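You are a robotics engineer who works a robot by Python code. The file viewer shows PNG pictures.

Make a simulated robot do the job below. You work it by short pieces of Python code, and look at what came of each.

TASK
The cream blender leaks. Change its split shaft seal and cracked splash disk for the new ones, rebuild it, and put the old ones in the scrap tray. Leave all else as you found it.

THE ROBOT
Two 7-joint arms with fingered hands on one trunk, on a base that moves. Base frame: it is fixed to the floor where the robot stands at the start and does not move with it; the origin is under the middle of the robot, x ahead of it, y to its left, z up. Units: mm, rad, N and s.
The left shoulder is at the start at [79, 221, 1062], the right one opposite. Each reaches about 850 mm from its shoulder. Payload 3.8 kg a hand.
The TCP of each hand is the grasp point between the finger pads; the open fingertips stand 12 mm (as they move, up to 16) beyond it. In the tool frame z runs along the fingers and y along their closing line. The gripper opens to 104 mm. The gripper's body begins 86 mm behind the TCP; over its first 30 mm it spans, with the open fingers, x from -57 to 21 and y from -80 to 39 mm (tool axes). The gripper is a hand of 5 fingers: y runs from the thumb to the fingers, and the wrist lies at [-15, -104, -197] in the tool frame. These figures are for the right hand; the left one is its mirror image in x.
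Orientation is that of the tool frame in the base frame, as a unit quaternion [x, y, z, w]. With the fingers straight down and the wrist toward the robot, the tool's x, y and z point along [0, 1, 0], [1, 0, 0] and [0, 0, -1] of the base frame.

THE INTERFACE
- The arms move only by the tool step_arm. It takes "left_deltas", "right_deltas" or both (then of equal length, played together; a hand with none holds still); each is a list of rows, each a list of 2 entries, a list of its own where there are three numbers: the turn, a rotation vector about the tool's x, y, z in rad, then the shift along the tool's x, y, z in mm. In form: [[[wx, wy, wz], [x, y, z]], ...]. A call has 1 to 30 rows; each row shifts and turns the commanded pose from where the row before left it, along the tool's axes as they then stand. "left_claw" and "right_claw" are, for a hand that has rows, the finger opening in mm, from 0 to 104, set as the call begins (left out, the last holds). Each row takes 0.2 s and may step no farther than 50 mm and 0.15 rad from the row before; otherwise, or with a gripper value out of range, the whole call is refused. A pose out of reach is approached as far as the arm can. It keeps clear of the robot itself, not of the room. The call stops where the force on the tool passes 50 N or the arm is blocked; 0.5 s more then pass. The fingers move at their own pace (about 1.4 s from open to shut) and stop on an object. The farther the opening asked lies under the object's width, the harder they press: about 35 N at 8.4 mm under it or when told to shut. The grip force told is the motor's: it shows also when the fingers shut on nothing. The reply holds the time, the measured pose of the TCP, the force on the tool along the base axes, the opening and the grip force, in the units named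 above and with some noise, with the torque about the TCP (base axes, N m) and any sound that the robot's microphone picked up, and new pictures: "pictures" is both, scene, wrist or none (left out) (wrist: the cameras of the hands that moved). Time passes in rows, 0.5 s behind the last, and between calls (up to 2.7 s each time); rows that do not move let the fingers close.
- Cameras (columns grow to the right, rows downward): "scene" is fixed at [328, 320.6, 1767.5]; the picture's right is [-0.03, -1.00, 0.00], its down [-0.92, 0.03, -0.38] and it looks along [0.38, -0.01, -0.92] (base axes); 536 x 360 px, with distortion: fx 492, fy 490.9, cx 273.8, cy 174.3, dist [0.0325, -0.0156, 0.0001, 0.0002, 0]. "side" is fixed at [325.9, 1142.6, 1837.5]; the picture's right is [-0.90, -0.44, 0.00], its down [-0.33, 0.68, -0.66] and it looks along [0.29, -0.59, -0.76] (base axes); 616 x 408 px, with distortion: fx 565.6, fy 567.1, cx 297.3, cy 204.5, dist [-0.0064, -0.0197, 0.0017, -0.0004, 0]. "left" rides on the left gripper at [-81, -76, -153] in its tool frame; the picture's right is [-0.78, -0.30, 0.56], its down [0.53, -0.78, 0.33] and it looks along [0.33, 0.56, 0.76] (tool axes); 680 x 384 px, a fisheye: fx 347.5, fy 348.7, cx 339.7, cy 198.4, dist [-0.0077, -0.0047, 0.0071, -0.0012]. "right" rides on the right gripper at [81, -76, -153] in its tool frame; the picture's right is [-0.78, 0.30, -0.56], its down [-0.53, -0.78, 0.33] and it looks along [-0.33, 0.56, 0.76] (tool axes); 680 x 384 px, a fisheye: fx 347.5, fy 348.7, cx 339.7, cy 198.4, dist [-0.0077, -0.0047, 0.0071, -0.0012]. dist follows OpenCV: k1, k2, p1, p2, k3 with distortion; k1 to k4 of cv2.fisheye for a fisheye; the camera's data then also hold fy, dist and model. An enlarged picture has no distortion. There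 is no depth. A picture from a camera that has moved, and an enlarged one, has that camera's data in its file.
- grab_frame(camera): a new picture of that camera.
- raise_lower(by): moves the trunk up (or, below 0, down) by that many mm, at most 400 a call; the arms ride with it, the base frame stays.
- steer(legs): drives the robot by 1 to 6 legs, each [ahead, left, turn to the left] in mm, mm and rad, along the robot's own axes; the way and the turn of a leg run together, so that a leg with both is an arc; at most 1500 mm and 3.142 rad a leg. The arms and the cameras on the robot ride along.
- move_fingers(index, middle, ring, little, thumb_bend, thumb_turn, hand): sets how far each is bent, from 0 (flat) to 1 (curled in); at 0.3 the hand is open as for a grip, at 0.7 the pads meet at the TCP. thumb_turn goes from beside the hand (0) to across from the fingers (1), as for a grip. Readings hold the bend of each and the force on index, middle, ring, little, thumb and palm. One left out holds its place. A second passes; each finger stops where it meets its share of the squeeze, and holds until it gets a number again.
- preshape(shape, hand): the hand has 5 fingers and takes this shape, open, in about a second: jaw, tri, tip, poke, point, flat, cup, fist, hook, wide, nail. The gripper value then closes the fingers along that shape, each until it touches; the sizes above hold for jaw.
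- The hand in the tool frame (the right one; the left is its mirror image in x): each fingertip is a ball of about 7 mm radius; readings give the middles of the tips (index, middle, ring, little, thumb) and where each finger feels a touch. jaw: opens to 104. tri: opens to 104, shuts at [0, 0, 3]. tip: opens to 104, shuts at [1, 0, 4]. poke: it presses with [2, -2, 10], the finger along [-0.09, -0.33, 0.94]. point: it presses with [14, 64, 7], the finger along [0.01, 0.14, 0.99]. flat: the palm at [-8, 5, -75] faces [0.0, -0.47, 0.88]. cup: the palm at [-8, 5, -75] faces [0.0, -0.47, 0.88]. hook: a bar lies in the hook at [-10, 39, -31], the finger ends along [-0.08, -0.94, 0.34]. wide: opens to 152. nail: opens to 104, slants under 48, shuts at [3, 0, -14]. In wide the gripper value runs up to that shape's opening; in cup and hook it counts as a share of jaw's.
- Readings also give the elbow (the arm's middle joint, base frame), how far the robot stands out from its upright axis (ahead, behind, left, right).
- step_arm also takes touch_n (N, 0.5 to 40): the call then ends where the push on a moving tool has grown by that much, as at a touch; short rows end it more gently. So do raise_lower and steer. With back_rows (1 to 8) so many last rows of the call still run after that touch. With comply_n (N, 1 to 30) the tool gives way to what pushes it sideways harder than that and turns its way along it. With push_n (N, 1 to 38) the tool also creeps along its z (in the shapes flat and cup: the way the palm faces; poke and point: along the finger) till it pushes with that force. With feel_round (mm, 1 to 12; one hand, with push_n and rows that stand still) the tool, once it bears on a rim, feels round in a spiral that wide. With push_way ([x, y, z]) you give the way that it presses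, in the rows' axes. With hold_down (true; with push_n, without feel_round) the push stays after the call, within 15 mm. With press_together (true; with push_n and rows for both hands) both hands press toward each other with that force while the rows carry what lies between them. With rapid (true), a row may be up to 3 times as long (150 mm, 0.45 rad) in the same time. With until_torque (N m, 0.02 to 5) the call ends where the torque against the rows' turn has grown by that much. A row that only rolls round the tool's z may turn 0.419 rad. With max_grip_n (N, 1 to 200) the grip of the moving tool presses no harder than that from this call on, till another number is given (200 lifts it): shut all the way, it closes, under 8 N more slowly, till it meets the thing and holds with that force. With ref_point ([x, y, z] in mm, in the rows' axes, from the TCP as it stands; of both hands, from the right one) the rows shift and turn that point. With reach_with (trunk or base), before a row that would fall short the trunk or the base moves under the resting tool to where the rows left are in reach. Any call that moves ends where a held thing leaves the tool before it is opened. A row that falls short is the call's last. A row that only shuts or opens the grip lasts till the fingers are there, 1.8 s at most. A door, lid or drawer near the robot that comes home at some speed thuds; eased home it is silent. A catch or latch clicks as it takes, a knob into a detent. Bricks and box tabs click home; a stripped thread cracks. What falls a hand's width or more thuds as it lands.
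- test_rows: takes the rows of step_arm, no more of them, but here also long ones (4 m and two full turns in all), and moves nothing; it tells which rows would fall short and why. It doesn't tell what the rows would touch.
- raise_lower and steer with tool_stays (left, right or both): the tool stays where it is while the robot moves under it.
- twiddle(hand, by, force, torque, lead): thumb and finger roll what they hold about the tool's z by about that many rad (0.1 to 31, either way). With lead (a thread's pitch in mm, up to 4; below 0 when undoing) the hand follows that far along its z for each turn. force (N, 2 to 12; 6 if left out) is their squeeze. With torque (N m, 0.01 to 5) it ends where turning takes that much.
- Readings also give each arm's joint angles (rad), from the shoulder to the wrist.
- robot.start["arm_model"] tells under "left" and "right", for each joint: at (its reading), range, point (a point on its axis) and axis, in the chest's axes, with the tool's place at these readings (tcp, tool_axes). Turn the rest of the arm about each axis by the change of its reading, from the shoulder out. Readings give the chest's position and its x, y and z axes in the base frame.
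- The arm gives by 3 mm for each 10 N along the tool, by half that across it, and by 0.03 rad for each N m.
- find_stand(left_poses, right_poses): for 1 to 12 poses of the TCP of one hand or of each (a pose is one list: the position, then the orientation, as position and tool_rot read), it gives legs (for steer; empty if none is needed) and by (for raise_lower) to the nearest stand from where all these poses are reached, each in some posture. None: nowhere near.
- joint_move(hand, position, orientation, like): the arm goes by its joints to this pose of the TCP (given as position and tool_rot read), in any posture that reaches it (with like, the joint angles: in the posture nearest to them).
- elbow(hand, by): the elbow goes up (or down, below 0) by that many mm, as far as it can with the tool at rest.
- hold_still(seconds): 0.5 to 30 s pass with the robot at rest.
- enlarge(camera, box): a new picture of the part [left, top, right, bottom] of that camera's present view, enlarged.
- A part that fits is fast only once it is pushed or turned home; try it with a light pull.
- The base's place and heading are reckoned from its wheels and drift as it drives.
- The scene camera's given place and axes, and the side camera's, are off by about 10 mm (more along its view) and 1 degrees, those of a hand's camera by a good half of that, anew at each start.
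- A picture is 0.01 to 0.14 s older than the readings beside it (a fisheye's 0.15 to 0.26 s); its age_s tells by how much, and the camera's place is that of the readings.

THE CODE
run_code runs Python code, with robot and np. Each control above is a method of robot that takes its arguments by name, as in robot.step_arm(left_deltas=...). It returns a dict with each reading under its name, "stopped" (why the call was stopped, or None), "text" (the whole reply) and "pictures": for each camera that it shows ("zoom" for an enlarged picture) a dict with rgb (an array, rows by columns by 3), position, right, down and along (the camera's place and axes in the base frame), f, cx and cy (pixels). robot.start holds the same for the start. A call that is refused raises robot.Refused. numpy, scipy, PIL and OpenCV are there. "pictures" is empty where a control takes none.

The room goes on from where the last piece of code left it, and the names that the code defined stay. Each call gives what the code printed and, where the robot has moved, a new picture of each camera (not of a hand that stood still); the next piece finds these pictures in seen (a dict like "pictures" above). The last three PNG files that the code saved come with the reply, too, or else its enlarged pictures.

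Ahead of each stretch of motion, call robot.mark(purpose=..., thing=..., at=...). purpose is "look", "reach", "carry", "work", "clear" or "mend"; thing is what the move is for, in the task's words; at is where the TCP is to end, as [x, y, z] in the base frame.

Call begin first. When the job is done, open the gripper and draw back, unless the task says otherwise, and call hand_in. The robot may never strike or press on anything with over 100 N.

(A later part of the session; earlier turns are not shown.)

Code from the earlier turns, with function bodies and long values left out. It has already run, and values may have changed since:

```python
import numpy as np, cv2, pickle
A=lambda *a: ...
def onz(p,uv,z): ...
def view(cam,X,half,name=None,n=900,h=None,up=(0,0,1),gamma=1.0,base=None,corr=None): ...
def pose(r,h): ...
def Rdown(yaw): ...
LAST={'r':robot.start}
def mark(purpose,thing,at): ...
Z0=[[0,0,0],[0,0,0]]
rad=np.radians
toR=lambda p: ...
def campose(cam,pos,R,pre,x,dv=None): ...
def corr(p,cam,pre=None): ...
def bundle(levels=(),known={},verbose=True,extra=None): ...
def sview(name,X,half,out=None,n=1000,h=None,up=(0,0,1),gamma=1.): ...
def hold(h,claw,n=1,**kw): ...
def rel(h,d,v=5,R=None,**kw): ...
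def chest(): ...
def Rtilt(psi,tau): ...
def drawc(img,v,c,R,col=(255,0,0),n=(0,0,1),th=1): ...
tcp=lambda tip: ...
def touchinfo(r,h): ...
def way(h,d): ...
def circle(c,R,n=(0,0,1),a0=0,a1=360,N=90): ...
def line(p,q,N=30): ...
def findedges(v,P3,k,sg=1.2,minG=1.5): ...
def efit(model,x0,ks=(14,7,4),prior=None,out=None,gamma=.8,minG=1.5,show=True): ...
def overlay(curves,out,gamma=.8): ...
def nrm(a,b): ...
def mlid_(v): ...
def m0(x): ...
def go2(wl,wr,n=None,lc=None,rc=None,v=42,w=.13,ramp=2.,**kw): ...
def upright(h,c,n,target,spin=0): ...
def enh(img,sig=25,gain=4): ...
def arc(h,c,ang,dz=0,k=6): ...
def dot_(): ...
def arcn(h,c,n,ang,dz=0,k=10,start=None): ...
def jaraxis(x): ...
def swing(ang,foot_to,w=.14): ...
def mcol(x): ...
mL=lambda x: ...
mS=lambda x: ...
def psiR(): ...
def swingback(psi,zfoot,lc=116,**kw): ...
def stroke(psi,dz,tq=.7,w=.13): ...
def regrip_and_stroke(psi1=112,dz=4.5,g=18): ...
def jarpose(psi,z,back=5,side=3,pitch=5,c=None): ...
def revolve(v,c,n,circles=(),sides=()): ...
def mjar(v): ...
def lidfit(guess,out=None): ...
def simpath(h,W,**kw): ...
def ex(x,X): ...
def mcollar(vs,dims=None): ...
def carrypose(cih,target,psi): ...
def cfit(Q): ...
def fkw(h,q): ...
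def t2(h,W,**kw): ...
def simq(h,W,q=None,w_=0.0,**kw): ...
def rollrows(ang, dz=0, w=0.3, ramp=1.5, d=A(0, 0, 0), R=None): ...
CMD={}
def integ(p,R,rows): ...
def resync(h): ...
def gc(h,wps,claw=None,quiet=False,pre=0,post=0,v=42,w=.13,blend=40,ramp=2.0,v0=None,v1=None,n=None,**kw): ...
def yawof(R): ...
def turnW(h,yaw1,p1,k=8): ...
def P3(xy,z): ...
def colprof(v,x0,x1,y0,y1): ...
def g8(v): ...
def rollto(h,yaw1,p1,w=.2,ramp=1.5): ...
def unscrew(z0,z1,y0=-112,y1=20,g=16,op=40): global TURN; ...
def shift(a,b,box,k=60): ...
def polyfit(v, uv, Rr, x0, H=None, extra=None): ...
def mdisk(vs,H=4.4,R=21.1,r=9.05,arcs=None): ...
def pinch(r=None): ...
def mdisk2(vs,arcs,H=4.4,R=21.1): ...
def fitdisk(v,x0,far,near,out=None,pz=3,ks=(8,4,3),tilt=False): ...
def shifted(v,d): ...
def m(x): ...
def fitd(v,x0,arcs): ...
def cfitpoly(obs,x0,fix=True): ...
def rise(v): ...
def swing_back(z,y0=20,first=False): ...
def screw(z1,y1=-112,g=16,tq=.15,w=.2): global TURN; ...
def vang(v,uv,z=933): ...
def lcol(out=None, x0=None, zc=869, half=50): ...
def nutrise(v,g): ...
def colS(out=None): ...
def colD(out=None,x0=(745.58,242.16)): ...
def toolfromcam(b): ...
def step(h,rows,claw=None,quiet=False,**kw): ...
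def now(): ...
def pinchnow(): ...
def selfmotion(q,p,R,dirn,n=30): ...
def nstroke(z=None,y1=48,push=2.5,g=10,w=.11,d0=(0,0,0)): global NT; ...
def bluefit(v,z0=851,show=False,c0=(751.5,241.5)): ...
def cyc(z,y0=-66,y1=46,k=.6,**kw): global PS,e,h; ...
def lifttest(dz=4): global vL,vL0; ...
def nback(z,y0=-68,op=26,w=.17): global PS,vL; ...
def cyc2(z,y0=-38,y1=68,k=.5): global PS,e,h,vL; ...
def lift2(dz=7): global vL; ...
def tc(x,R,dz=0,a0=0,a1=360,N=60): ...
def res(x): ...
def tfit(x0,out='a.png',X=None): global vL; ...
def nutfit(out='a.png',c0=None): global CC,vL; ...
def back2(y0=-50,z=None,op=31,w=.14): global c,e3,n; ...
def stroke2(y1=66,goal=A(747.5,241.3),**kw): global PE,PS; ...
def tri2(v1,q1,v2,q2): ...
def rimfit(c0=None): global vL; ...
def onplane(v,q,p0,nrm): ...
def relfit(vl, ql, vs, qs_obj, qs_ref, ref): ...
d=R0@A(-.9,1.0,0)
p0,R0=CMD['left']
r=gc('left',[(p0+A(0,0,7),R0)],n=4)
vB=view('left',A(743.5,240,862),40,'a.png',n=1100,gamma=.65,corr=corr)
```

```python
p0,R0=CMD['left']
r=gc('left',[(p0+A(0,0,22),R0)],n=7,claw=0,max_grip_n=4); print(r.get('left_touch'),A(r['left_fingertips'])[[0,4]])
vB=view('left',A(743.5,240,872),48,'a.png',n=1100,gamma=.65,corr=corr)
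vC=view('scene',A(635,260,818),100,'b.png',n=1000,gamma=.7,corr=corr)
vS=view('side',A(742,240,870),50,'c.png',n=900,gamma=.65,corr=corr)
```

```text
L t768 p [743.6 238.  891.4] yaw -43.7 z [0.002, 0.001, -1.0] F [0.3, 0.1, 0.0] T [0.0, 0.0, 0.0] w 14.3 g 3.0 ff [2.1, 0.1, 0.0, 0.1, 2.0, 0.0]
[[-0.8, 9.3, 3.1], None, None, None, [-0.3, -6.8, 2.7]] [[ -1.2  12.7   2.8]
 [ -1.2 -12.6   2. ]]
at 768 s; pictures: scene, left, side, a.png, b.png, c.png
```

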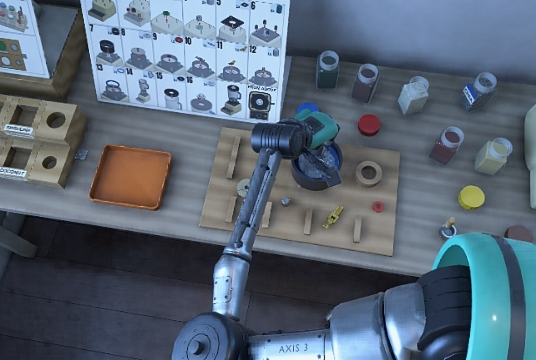

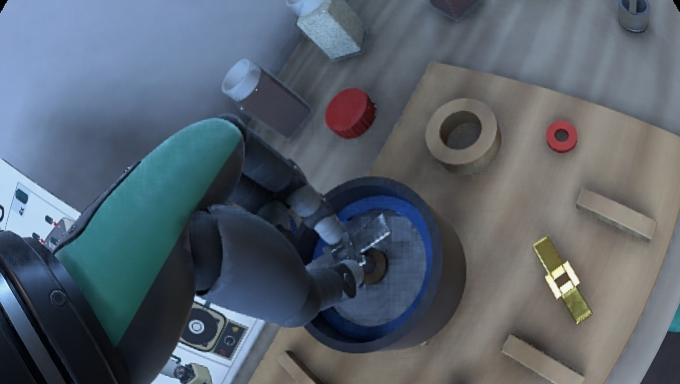

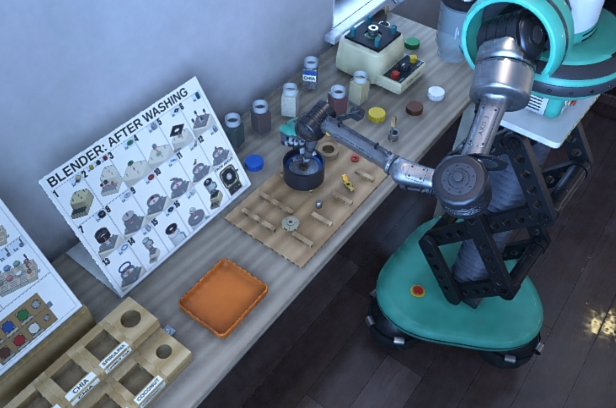

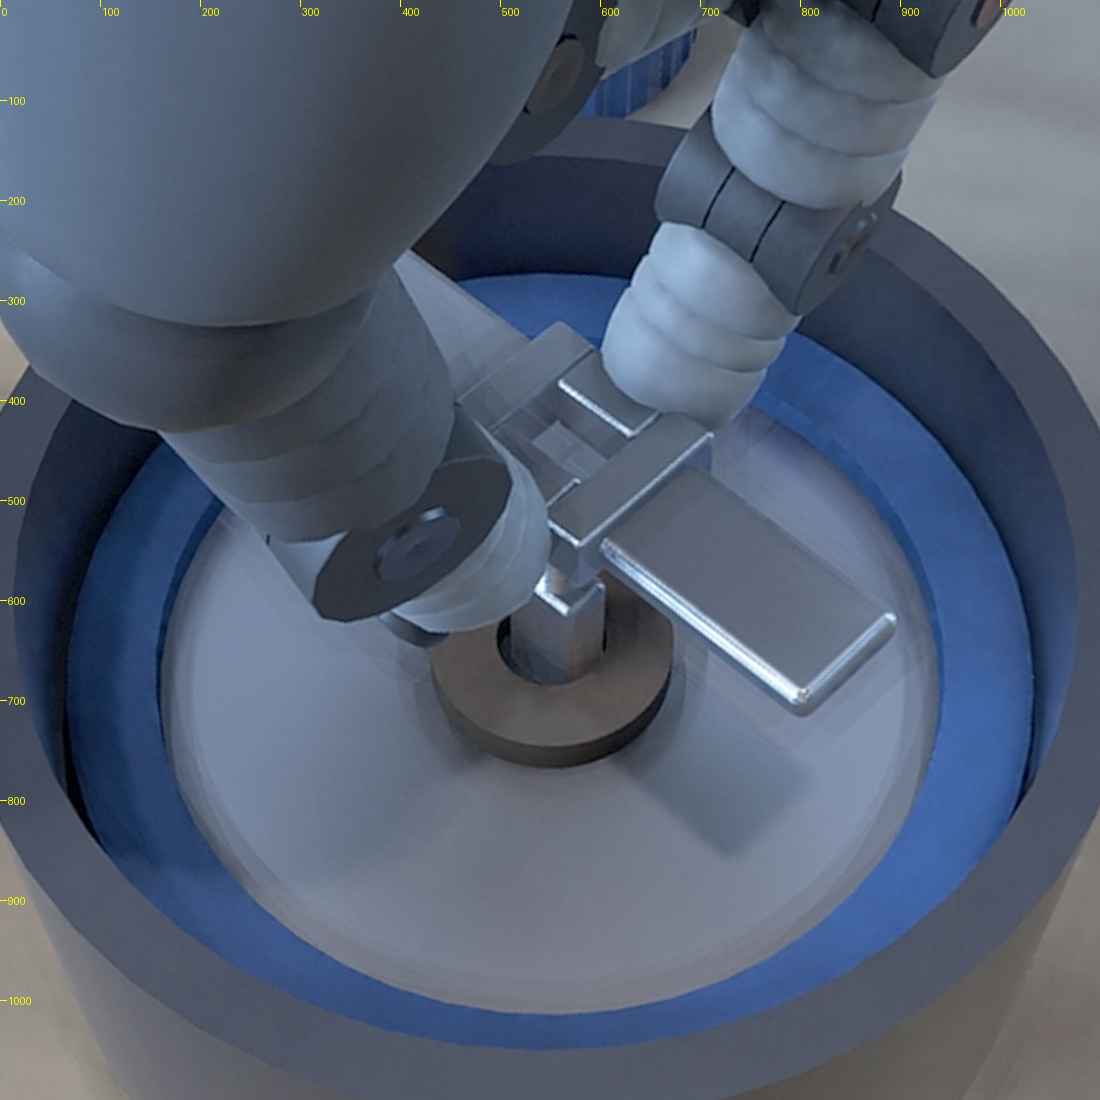

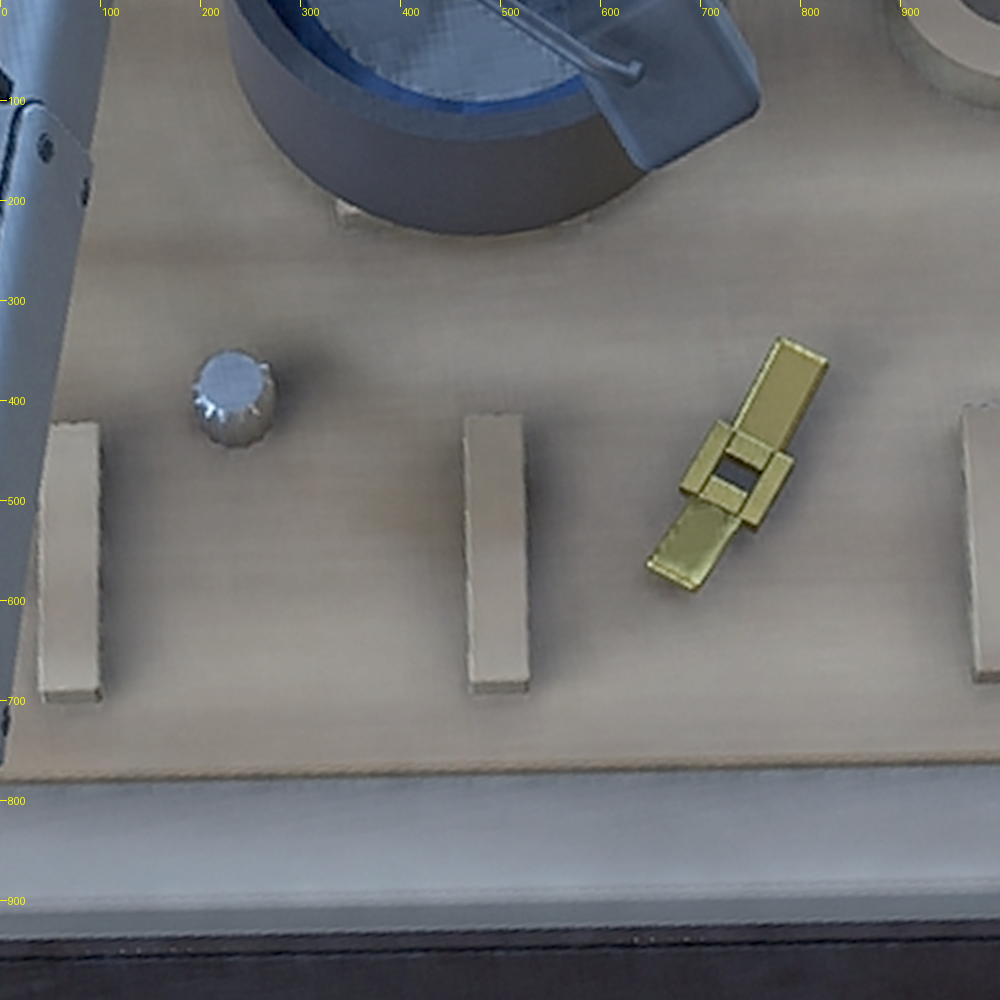

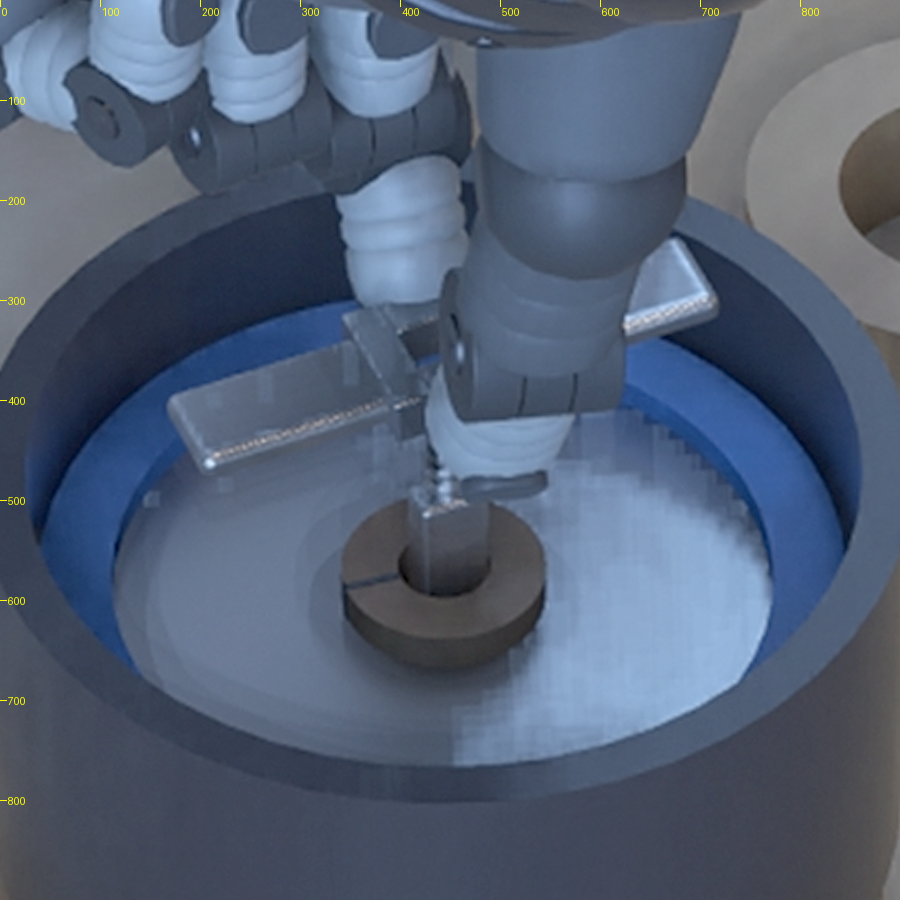

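```python
Q=onz(vC,np.array([(465,414),(524,413),(529,680),(469,681)],float),818.); u=Q[0]+Q[1]-Q[2]-Q[3]; print(Q.mean(0),np.degrees(np.arctan2(u[1],u[0])),np.linalg.norm(Q-np.roll(Q,1,0),axis=1))
S3=Q.mean(0)[:2]+A(2.5,-1.0)
p0,R0=CMD['left']; R1=Rdown(rad(-101))
W=[(A(725,243,896),Rdown(rad(-50))),(A(655,258,890),Rdown(rad(-85))),(P3(S3,858),R1),(P3(S3,835),R1)]
print(t2('left',W,blend=16,v=18,w=.1))
mark('carry','silver blade',P3(S3,827).tolist())
r=gc('left',W,blend=16,v=18,w=.1,post=1); print(r.get('left_touch'))
vB=view('left',P3(S3,822),48,'a.png',n=1100,gamma=.65,corr=corr)
vC=view('scene',P3(S3,822),48,'b.png',n=900,gamma=.7,corr=corr)
vS=view('side',P3(S3,822),48,'c.png',n=900,gamma=.65,corr=corr)
```

```text
[625.62 262.64 818.  ] -11.56162878389126 [55.85 11.87 55.86 11.86]
(14, 'every row is in reach')
L t771 p [629.6 264.5 835.7] yaw -101.0 z [-0.002, 0.002, -1.0] F [0.0, -0.3, -0.5] T [0.01, 0.01, 0.0] w 14.3 g 2.7 ff [2.1, 0.0, 0.0, 0.0, 2.0, 0.1]
[[-1.1, 9.3, 3.1], None, None, None, [0.3, -6.8, 3.1]]
at 771 s; pictures: scene, left, side, a.png, b.png, c.png
```

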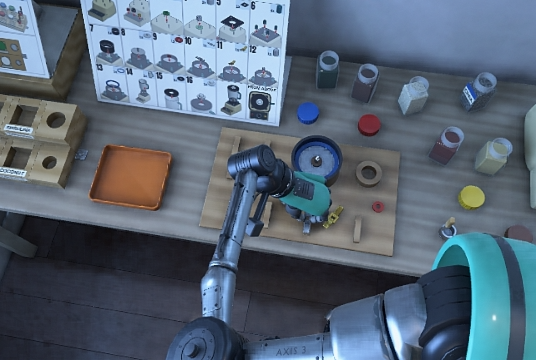

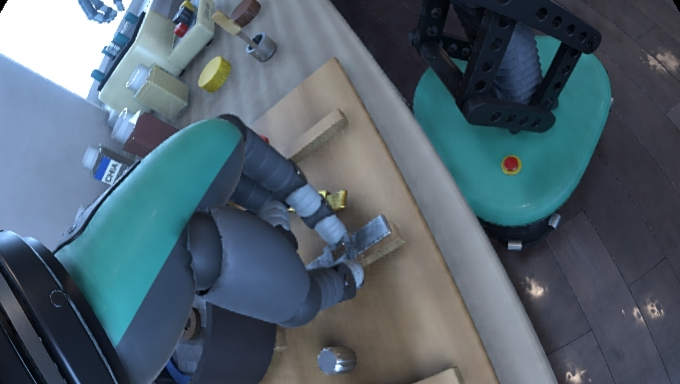

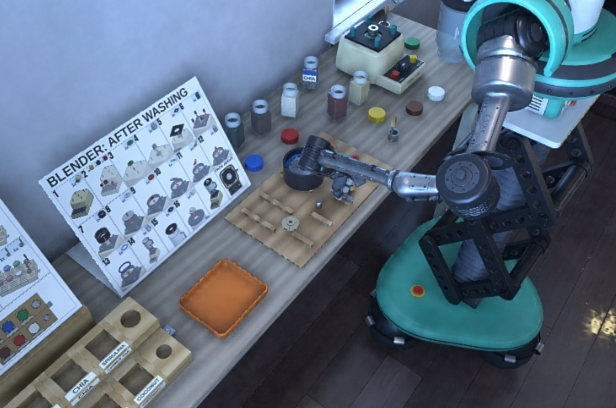

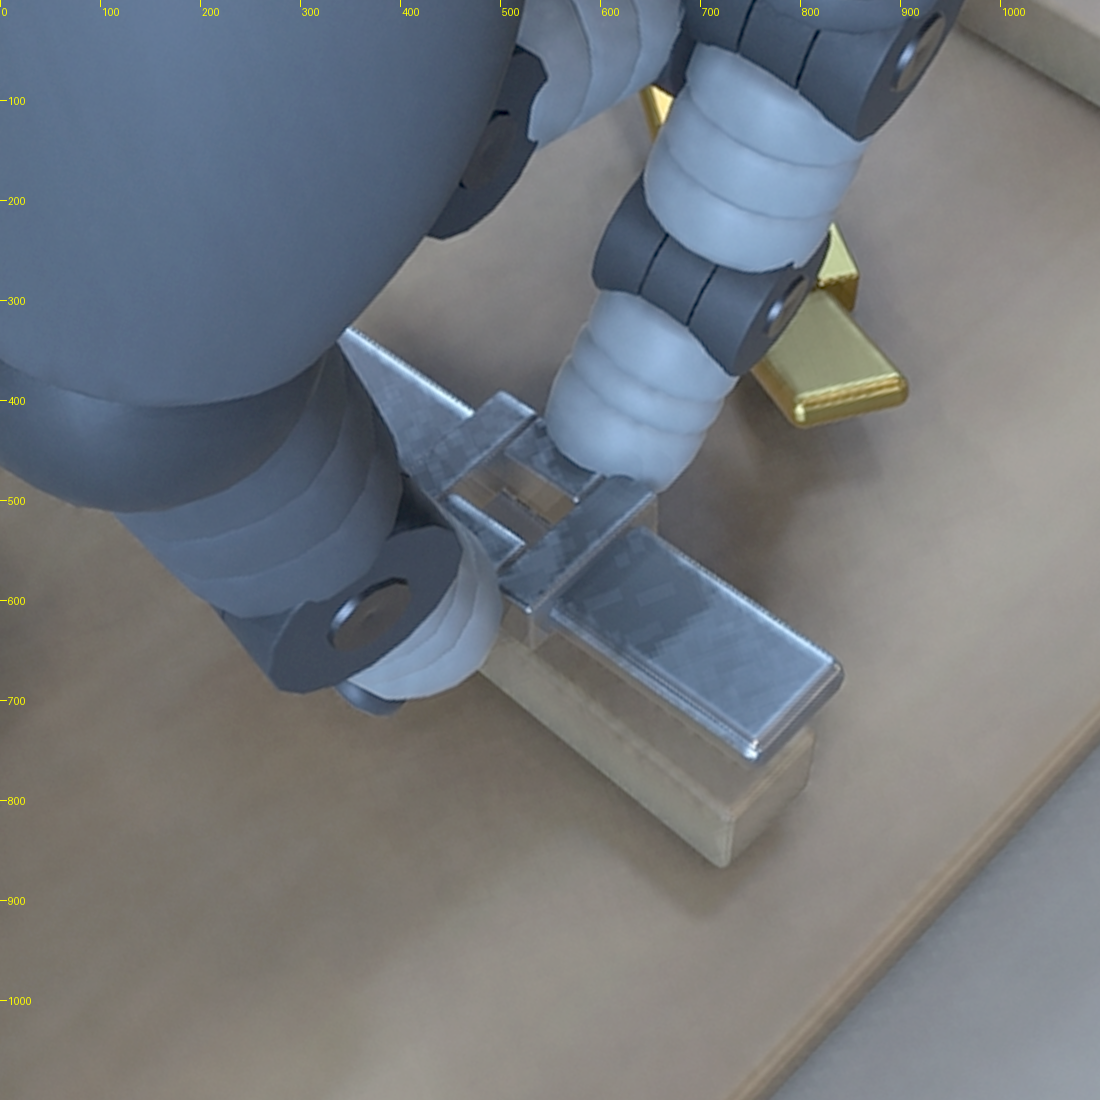

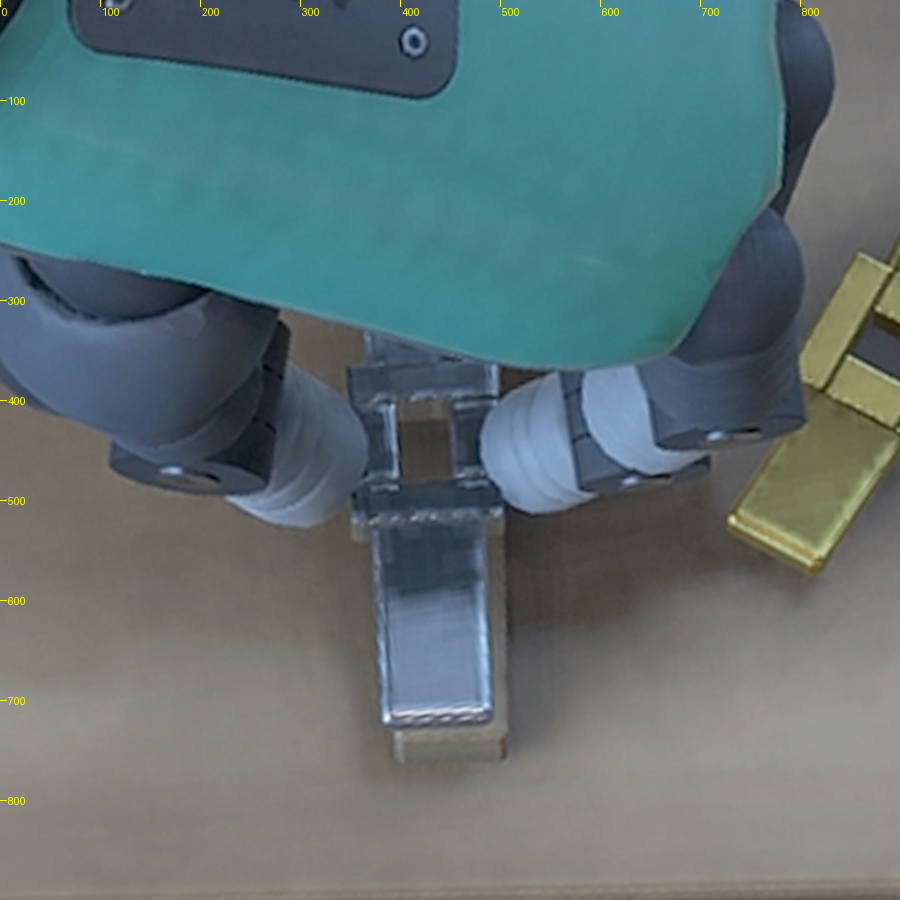

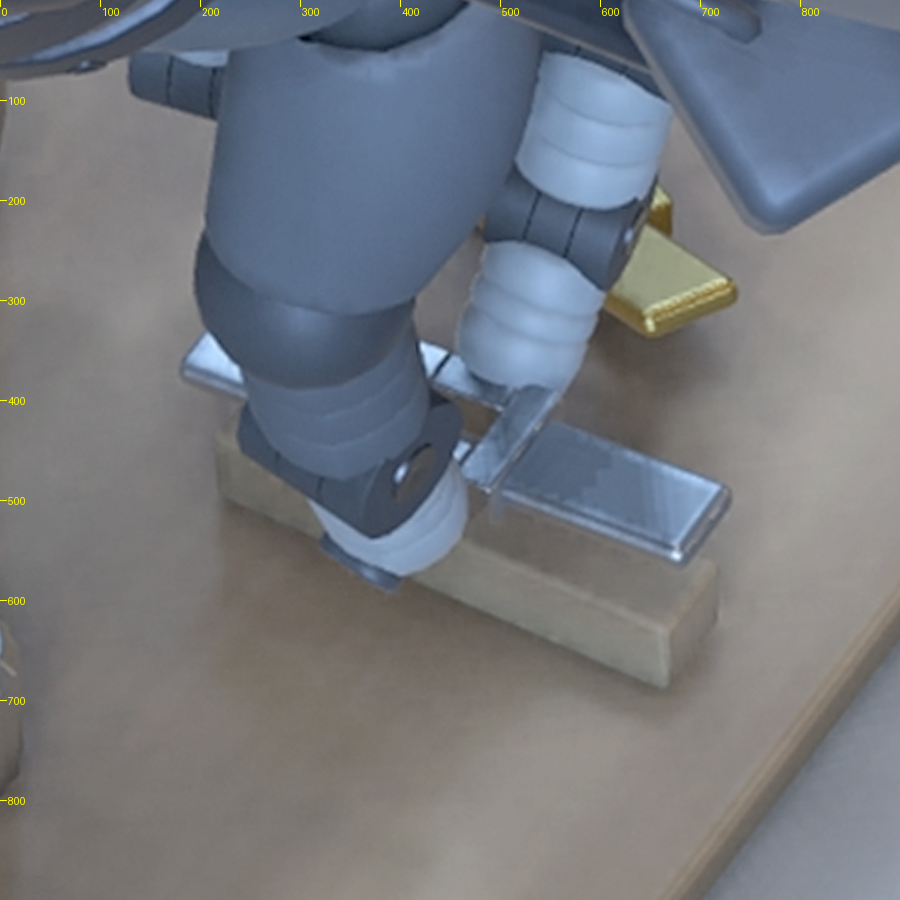

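```python
p0,R0=CMD['left']
r=gc('left',[(p0+A(-.3,-1.4,-3),R0),(p0+A(-.3,-1.4,-9.6),R0)],n=6,blend=2,touch_n=1.6); print(r.get('left_touch'))
PS_PUT=(pose(r,'left')[0].copy(),-101)
vS=view('side',P3(S3,822),48,'c.png',n=900,gamma=.65,corr=corr)
r=step('left',[Z0,Z0],claw=26)
vC=view('scene',P3(S3,822),48,'b.png',n=900,gamma=.7,corr=corr)
vS=view('side',A(742,240,857),38,'a.png',n=1000,gamma=.6,corr=corr)
```

```text
L t773 p [628.1 262.2 826.6] yaw -101.0 z [-0.002, 0.002, -1.0] F [0.5, 0.0, 0.1] T [0.0, -0.02, -0.01] w 14.3 g 2.8 ff [2.2, 0.0, 0.0, 0.0, 2.2, 0.1]
[[0.7, 9.2, 4.0], None, None, None, [0.3, -6.8, 2.4]]
L t774 p [628.2 262.1 826.3] yaw -101.0 z [-0.002, 0.002, -1.0] F [1.1, -0.6, 0.1] T [0.01, -0.02, -0.02] w 26.3 g 0.1 ff [0.0, 0.0, 0.1, 0.0, 0.0, 0.0]
at 774 s; pictures: scene, left, side, c.png, b.png, a.png
```

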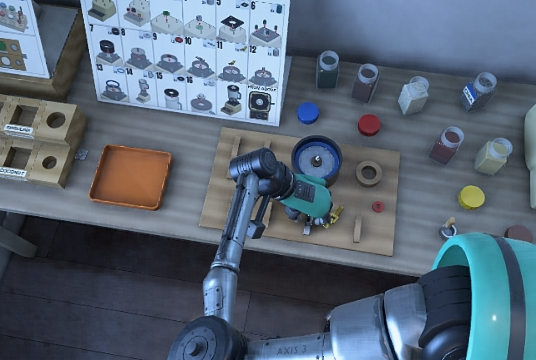

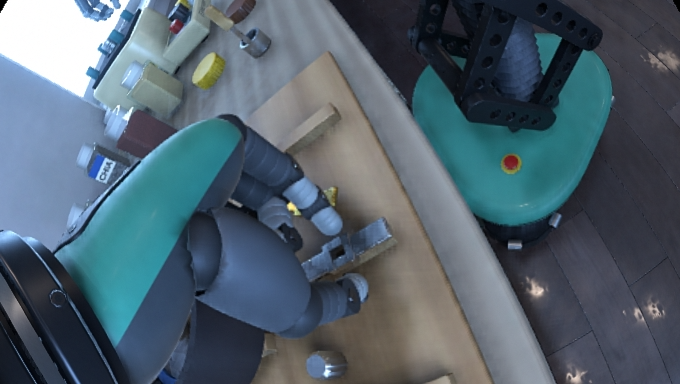

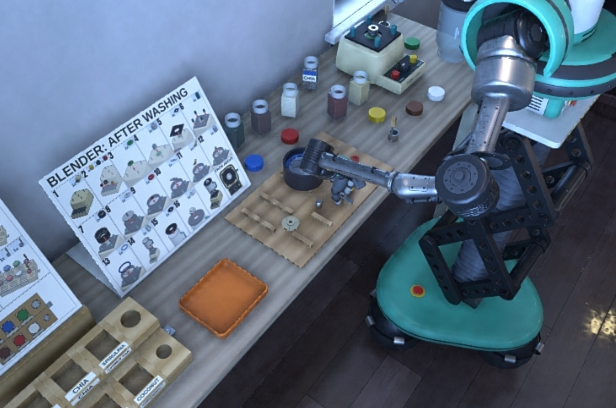

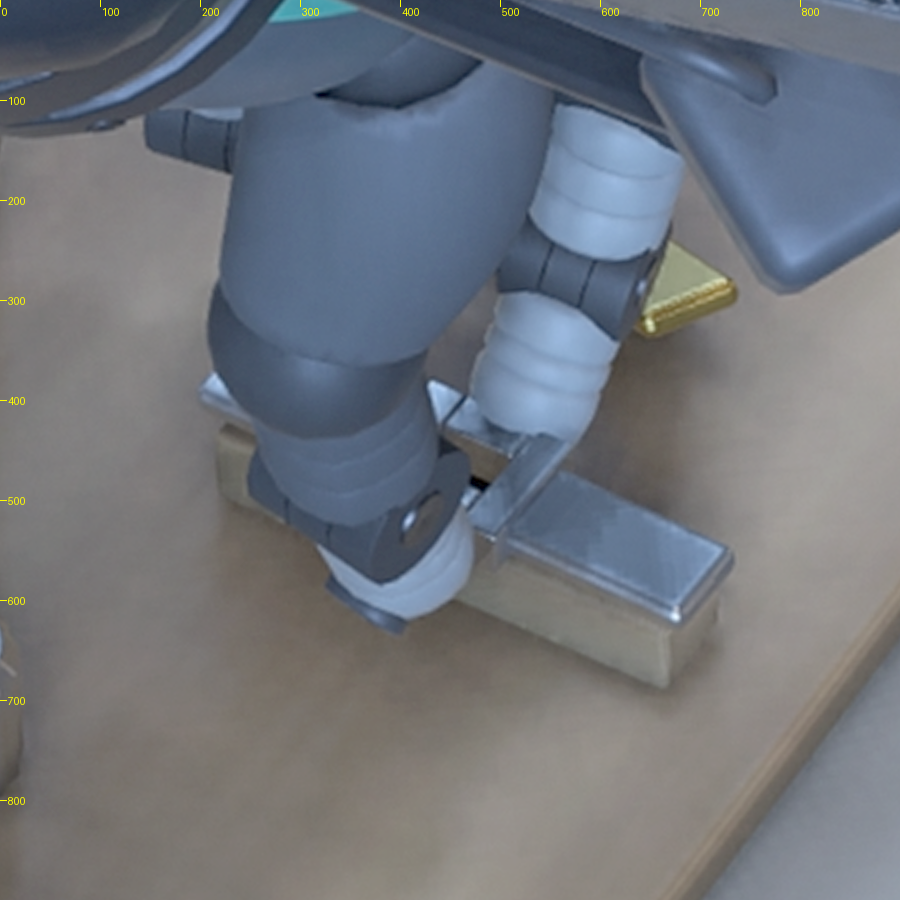

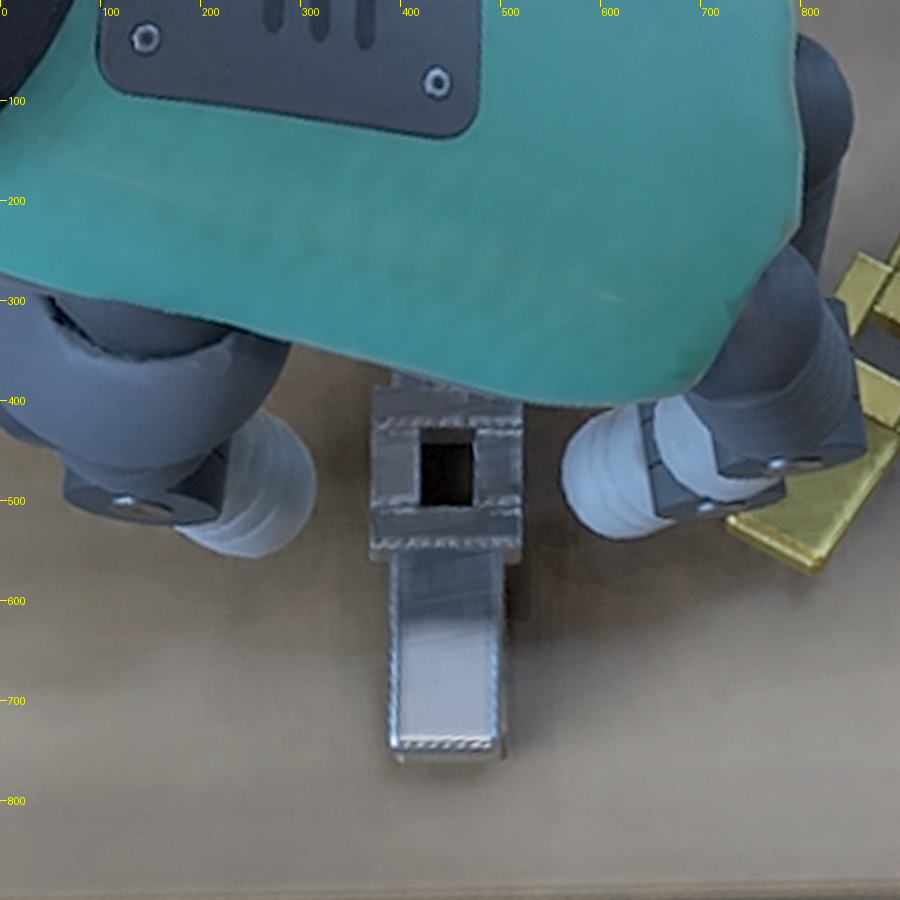

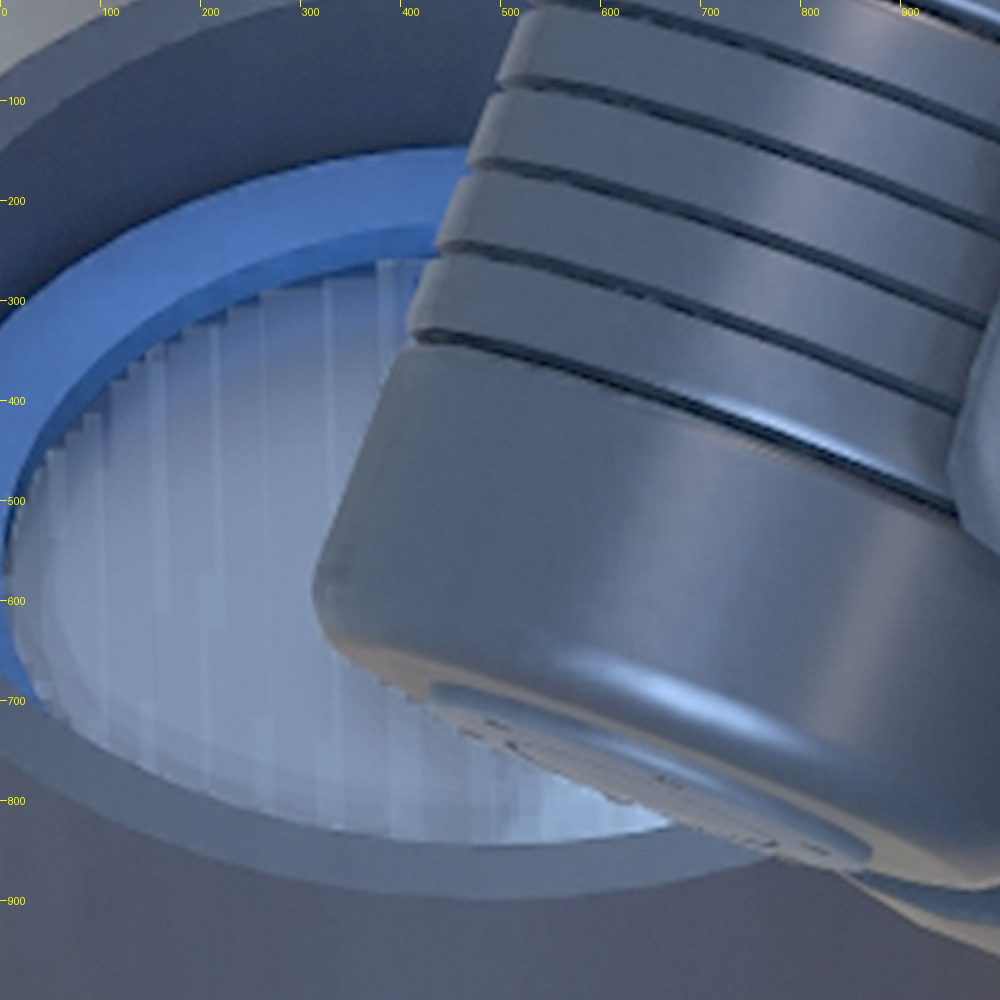

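```python
p0,R0=CMD['left']
vC=view('scene',A(741,240,853),30,n=900,gamma=.6,corr=corr)
mark('reach','split old shaft seal',[743.3,239,861])
W=[(p0+A(0,0,24),R0),(A(655,257,888),R0),(A(715,245,897),R0),(A(743.3,239,893),R0),(A(743.3,239,872),R0)]
print(t2('left',W,blend=14,v=24))
r=gc('left',W,blend=14,v=24,post=1,claw=30)
vB=view('left',A(743.5,240,855),40,'a.png',n=1100,gamma=.65,corr=corr)
vC=view('scene',A(741,240,858),40,'b.png',n=1000,gamma=.6,corr=corr)
print(A(r['left_joint angles']),A(r['left_fingertips'])[[0,4]])
```

```text
(10, 'every row is in reach')
L t777 p [743.2 239.5 872.3] yaw -101.0 z [-0.002, 0.002, -1.0] F [0.8, 0.4, 0.0] T [0.0, 0.0, 0.05] w 29.3 g 0.1 ff [0.1, 0.1, 0.0, 0.0, 0.0, 0.0]
[ 0.01  1.14 -0.12  1.54  1.79 -1.41 -1.61] [[ -0.1  23.    3.6]
 [  0.3 -22.7   2.7]]
at 777 s; pictures: scene, left, side, a.png, b.png
```

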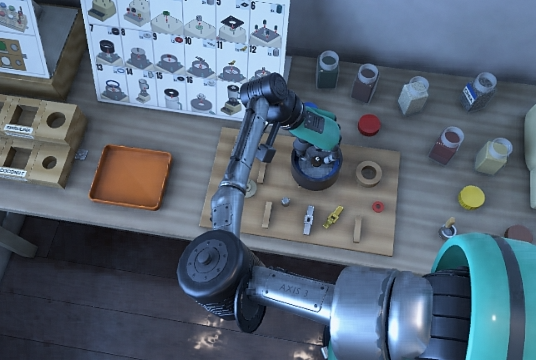

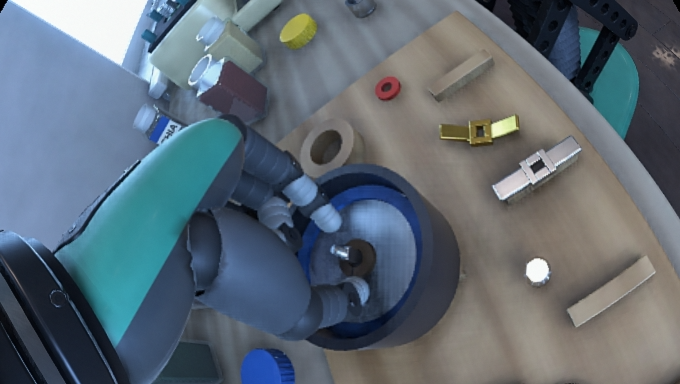

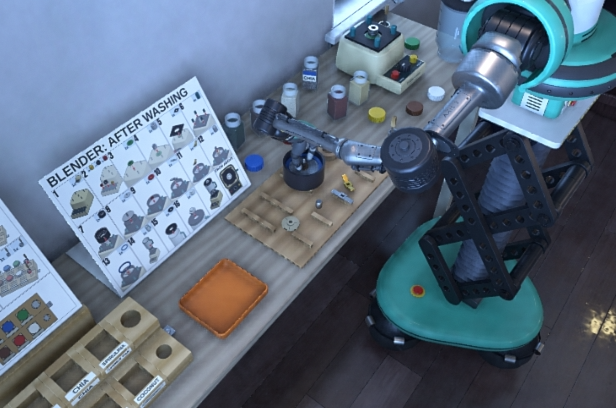

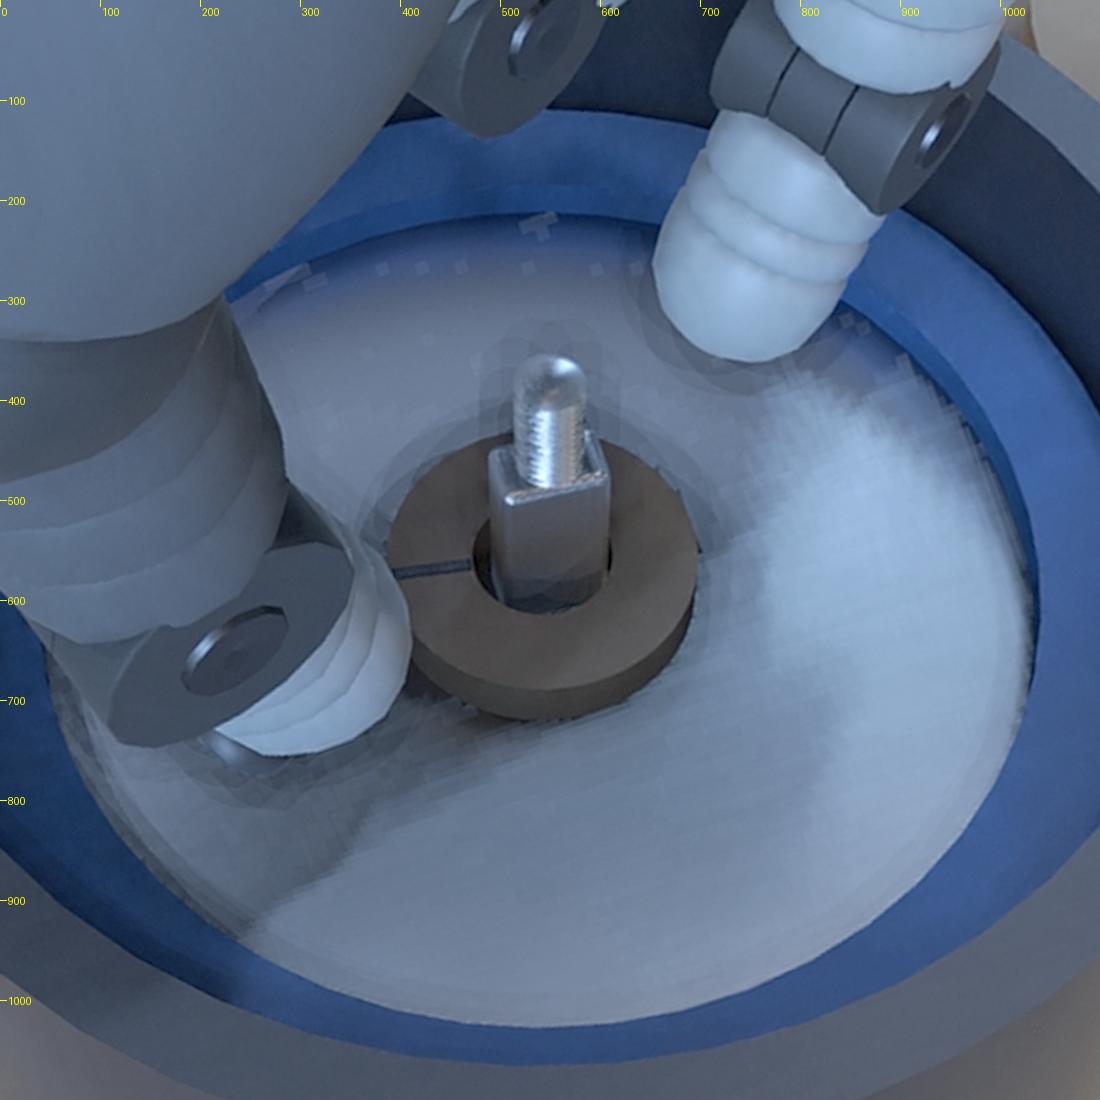

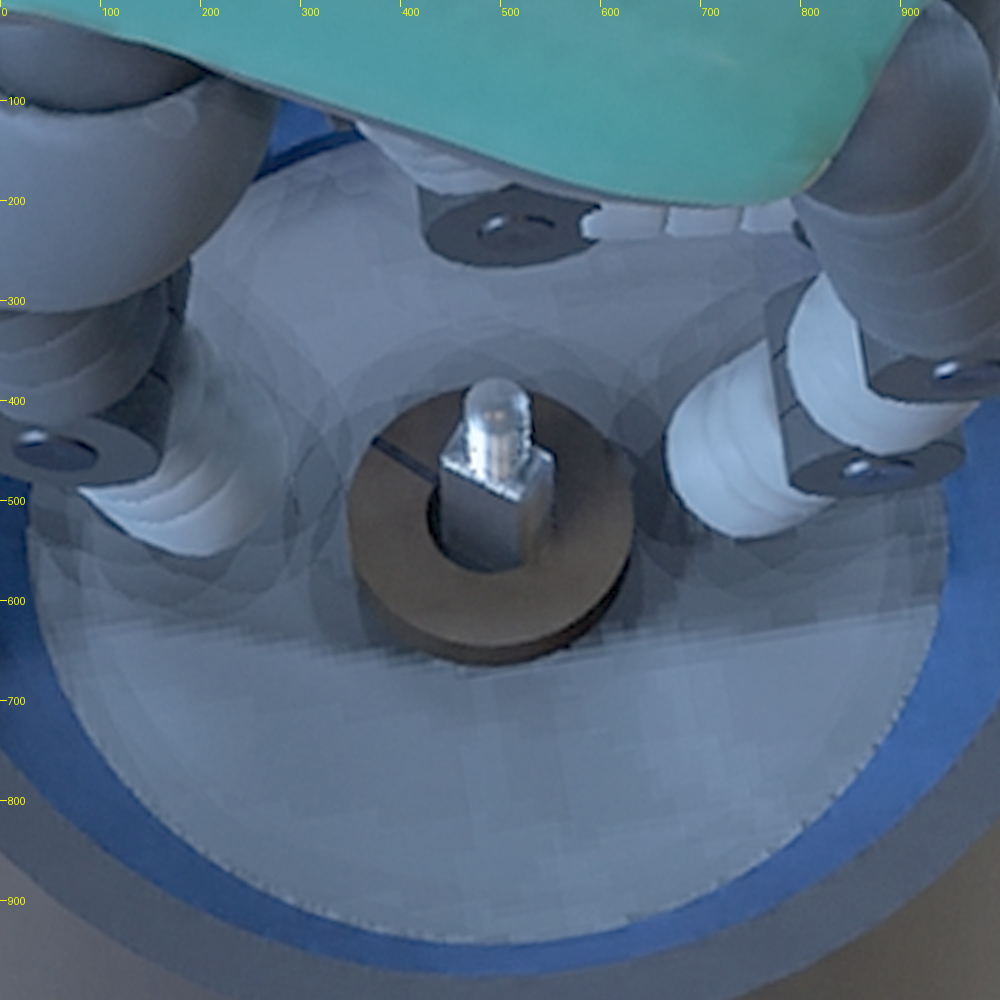

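```python
p,R=now(); T=A(LAST['r']['left_fingertips']); ix=p+R@T[0]
X,f=relfit(vB,(543,558),vC,(491,515),(750,453),ix); print('seal top',X,f,R.T@(X-pinchnow()))
for z in (852,854,856):
    Q=onz(vB,np.array([(389,558),(697,558)],float),z); print(z,Q.mean(0),np.linalg.norm(Q[0]-Q[1]),R.T@(Q.mean(0)-pinchnow()))
```

```text
seal top [745.18 238.34 850.38] [ 0.56 23.23] [ 1.29  2.39 18.96]
852 [744.58 239.23 852.  ] 22.760837570118237 [ 0.53  1.63 17.34]
854 [743.85 240.33 854.  ] 22.489330962526374 [-0.39  0.69 15.34]
856 [743.12 241.43 856.  ] 22.217824354934624 [-1.32 -0.25 13.34]
at 777 s; pictures: none, as the robot has not moved
```

```python
p0,R0=CMD['left']; d=R0@A(0,.9,0)
r=gc('left',[(p0+d+A(0,0,-5),R0),(p0+d+A(0,0,-15),R0)],n=8,blend=2,touch_n=2.5,claw=26)
print(r.get('left_touch'),A(r['left_fingertips'])[[0,4]])
r=step('left',[Z0]*4,push_n=6); print(r.get('left_touch'),A(r['left_fingertips'])[[0,4]])
vB=view('left',A(743.5,240,855),40,'a.png',n=1100,gamma=.65,corr=corr)
vC=view('scene',A(741,240,858),40,'b.png',n=1000,gamma=.6,corr=corr)
```

```text
L t779 p [745.1 239.2 863. ] yaw -101.0 z [-0.002, 0.002, -1.0] F [0.0, 0.7, 1.4] T [-0.02, 0.04, 0.01] w 27.1 g 0.0 ff [1.4, 0.1, 0.0, 0.0, 0.1, 0.1]
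   stopped: stopped in row 8 (left hand): the force on the tool changed by as much as was asked; the commanded pose now lies on the row's line, as far along as the tool got []
[[-3.1, 21.5, 12.1], None, None, None, None] [[  0.   20.3   4.6]
 [  0.1 -21.3   3.1]]
L t780 p [744.9 238.8 862.9] yaw -101.0 z [-0.001, -0.006, -1.0] F [-0.6, 0.0, 6.1] T [-0.08, 0.05, 0.01] w 26.3 g 0.1 ff [5.1, 0.0, 0.1, 0.0, 0.9, 0.1]
[[-2.4, 20.9, 11.9], None, None, None, [-3.9, -23.8, 12.5]] [[  0.   20.3   4.6]
 [  0.1 -21.3   3.1]]
at 780 s; pictures: scene, left, side, a.png, b.png
```

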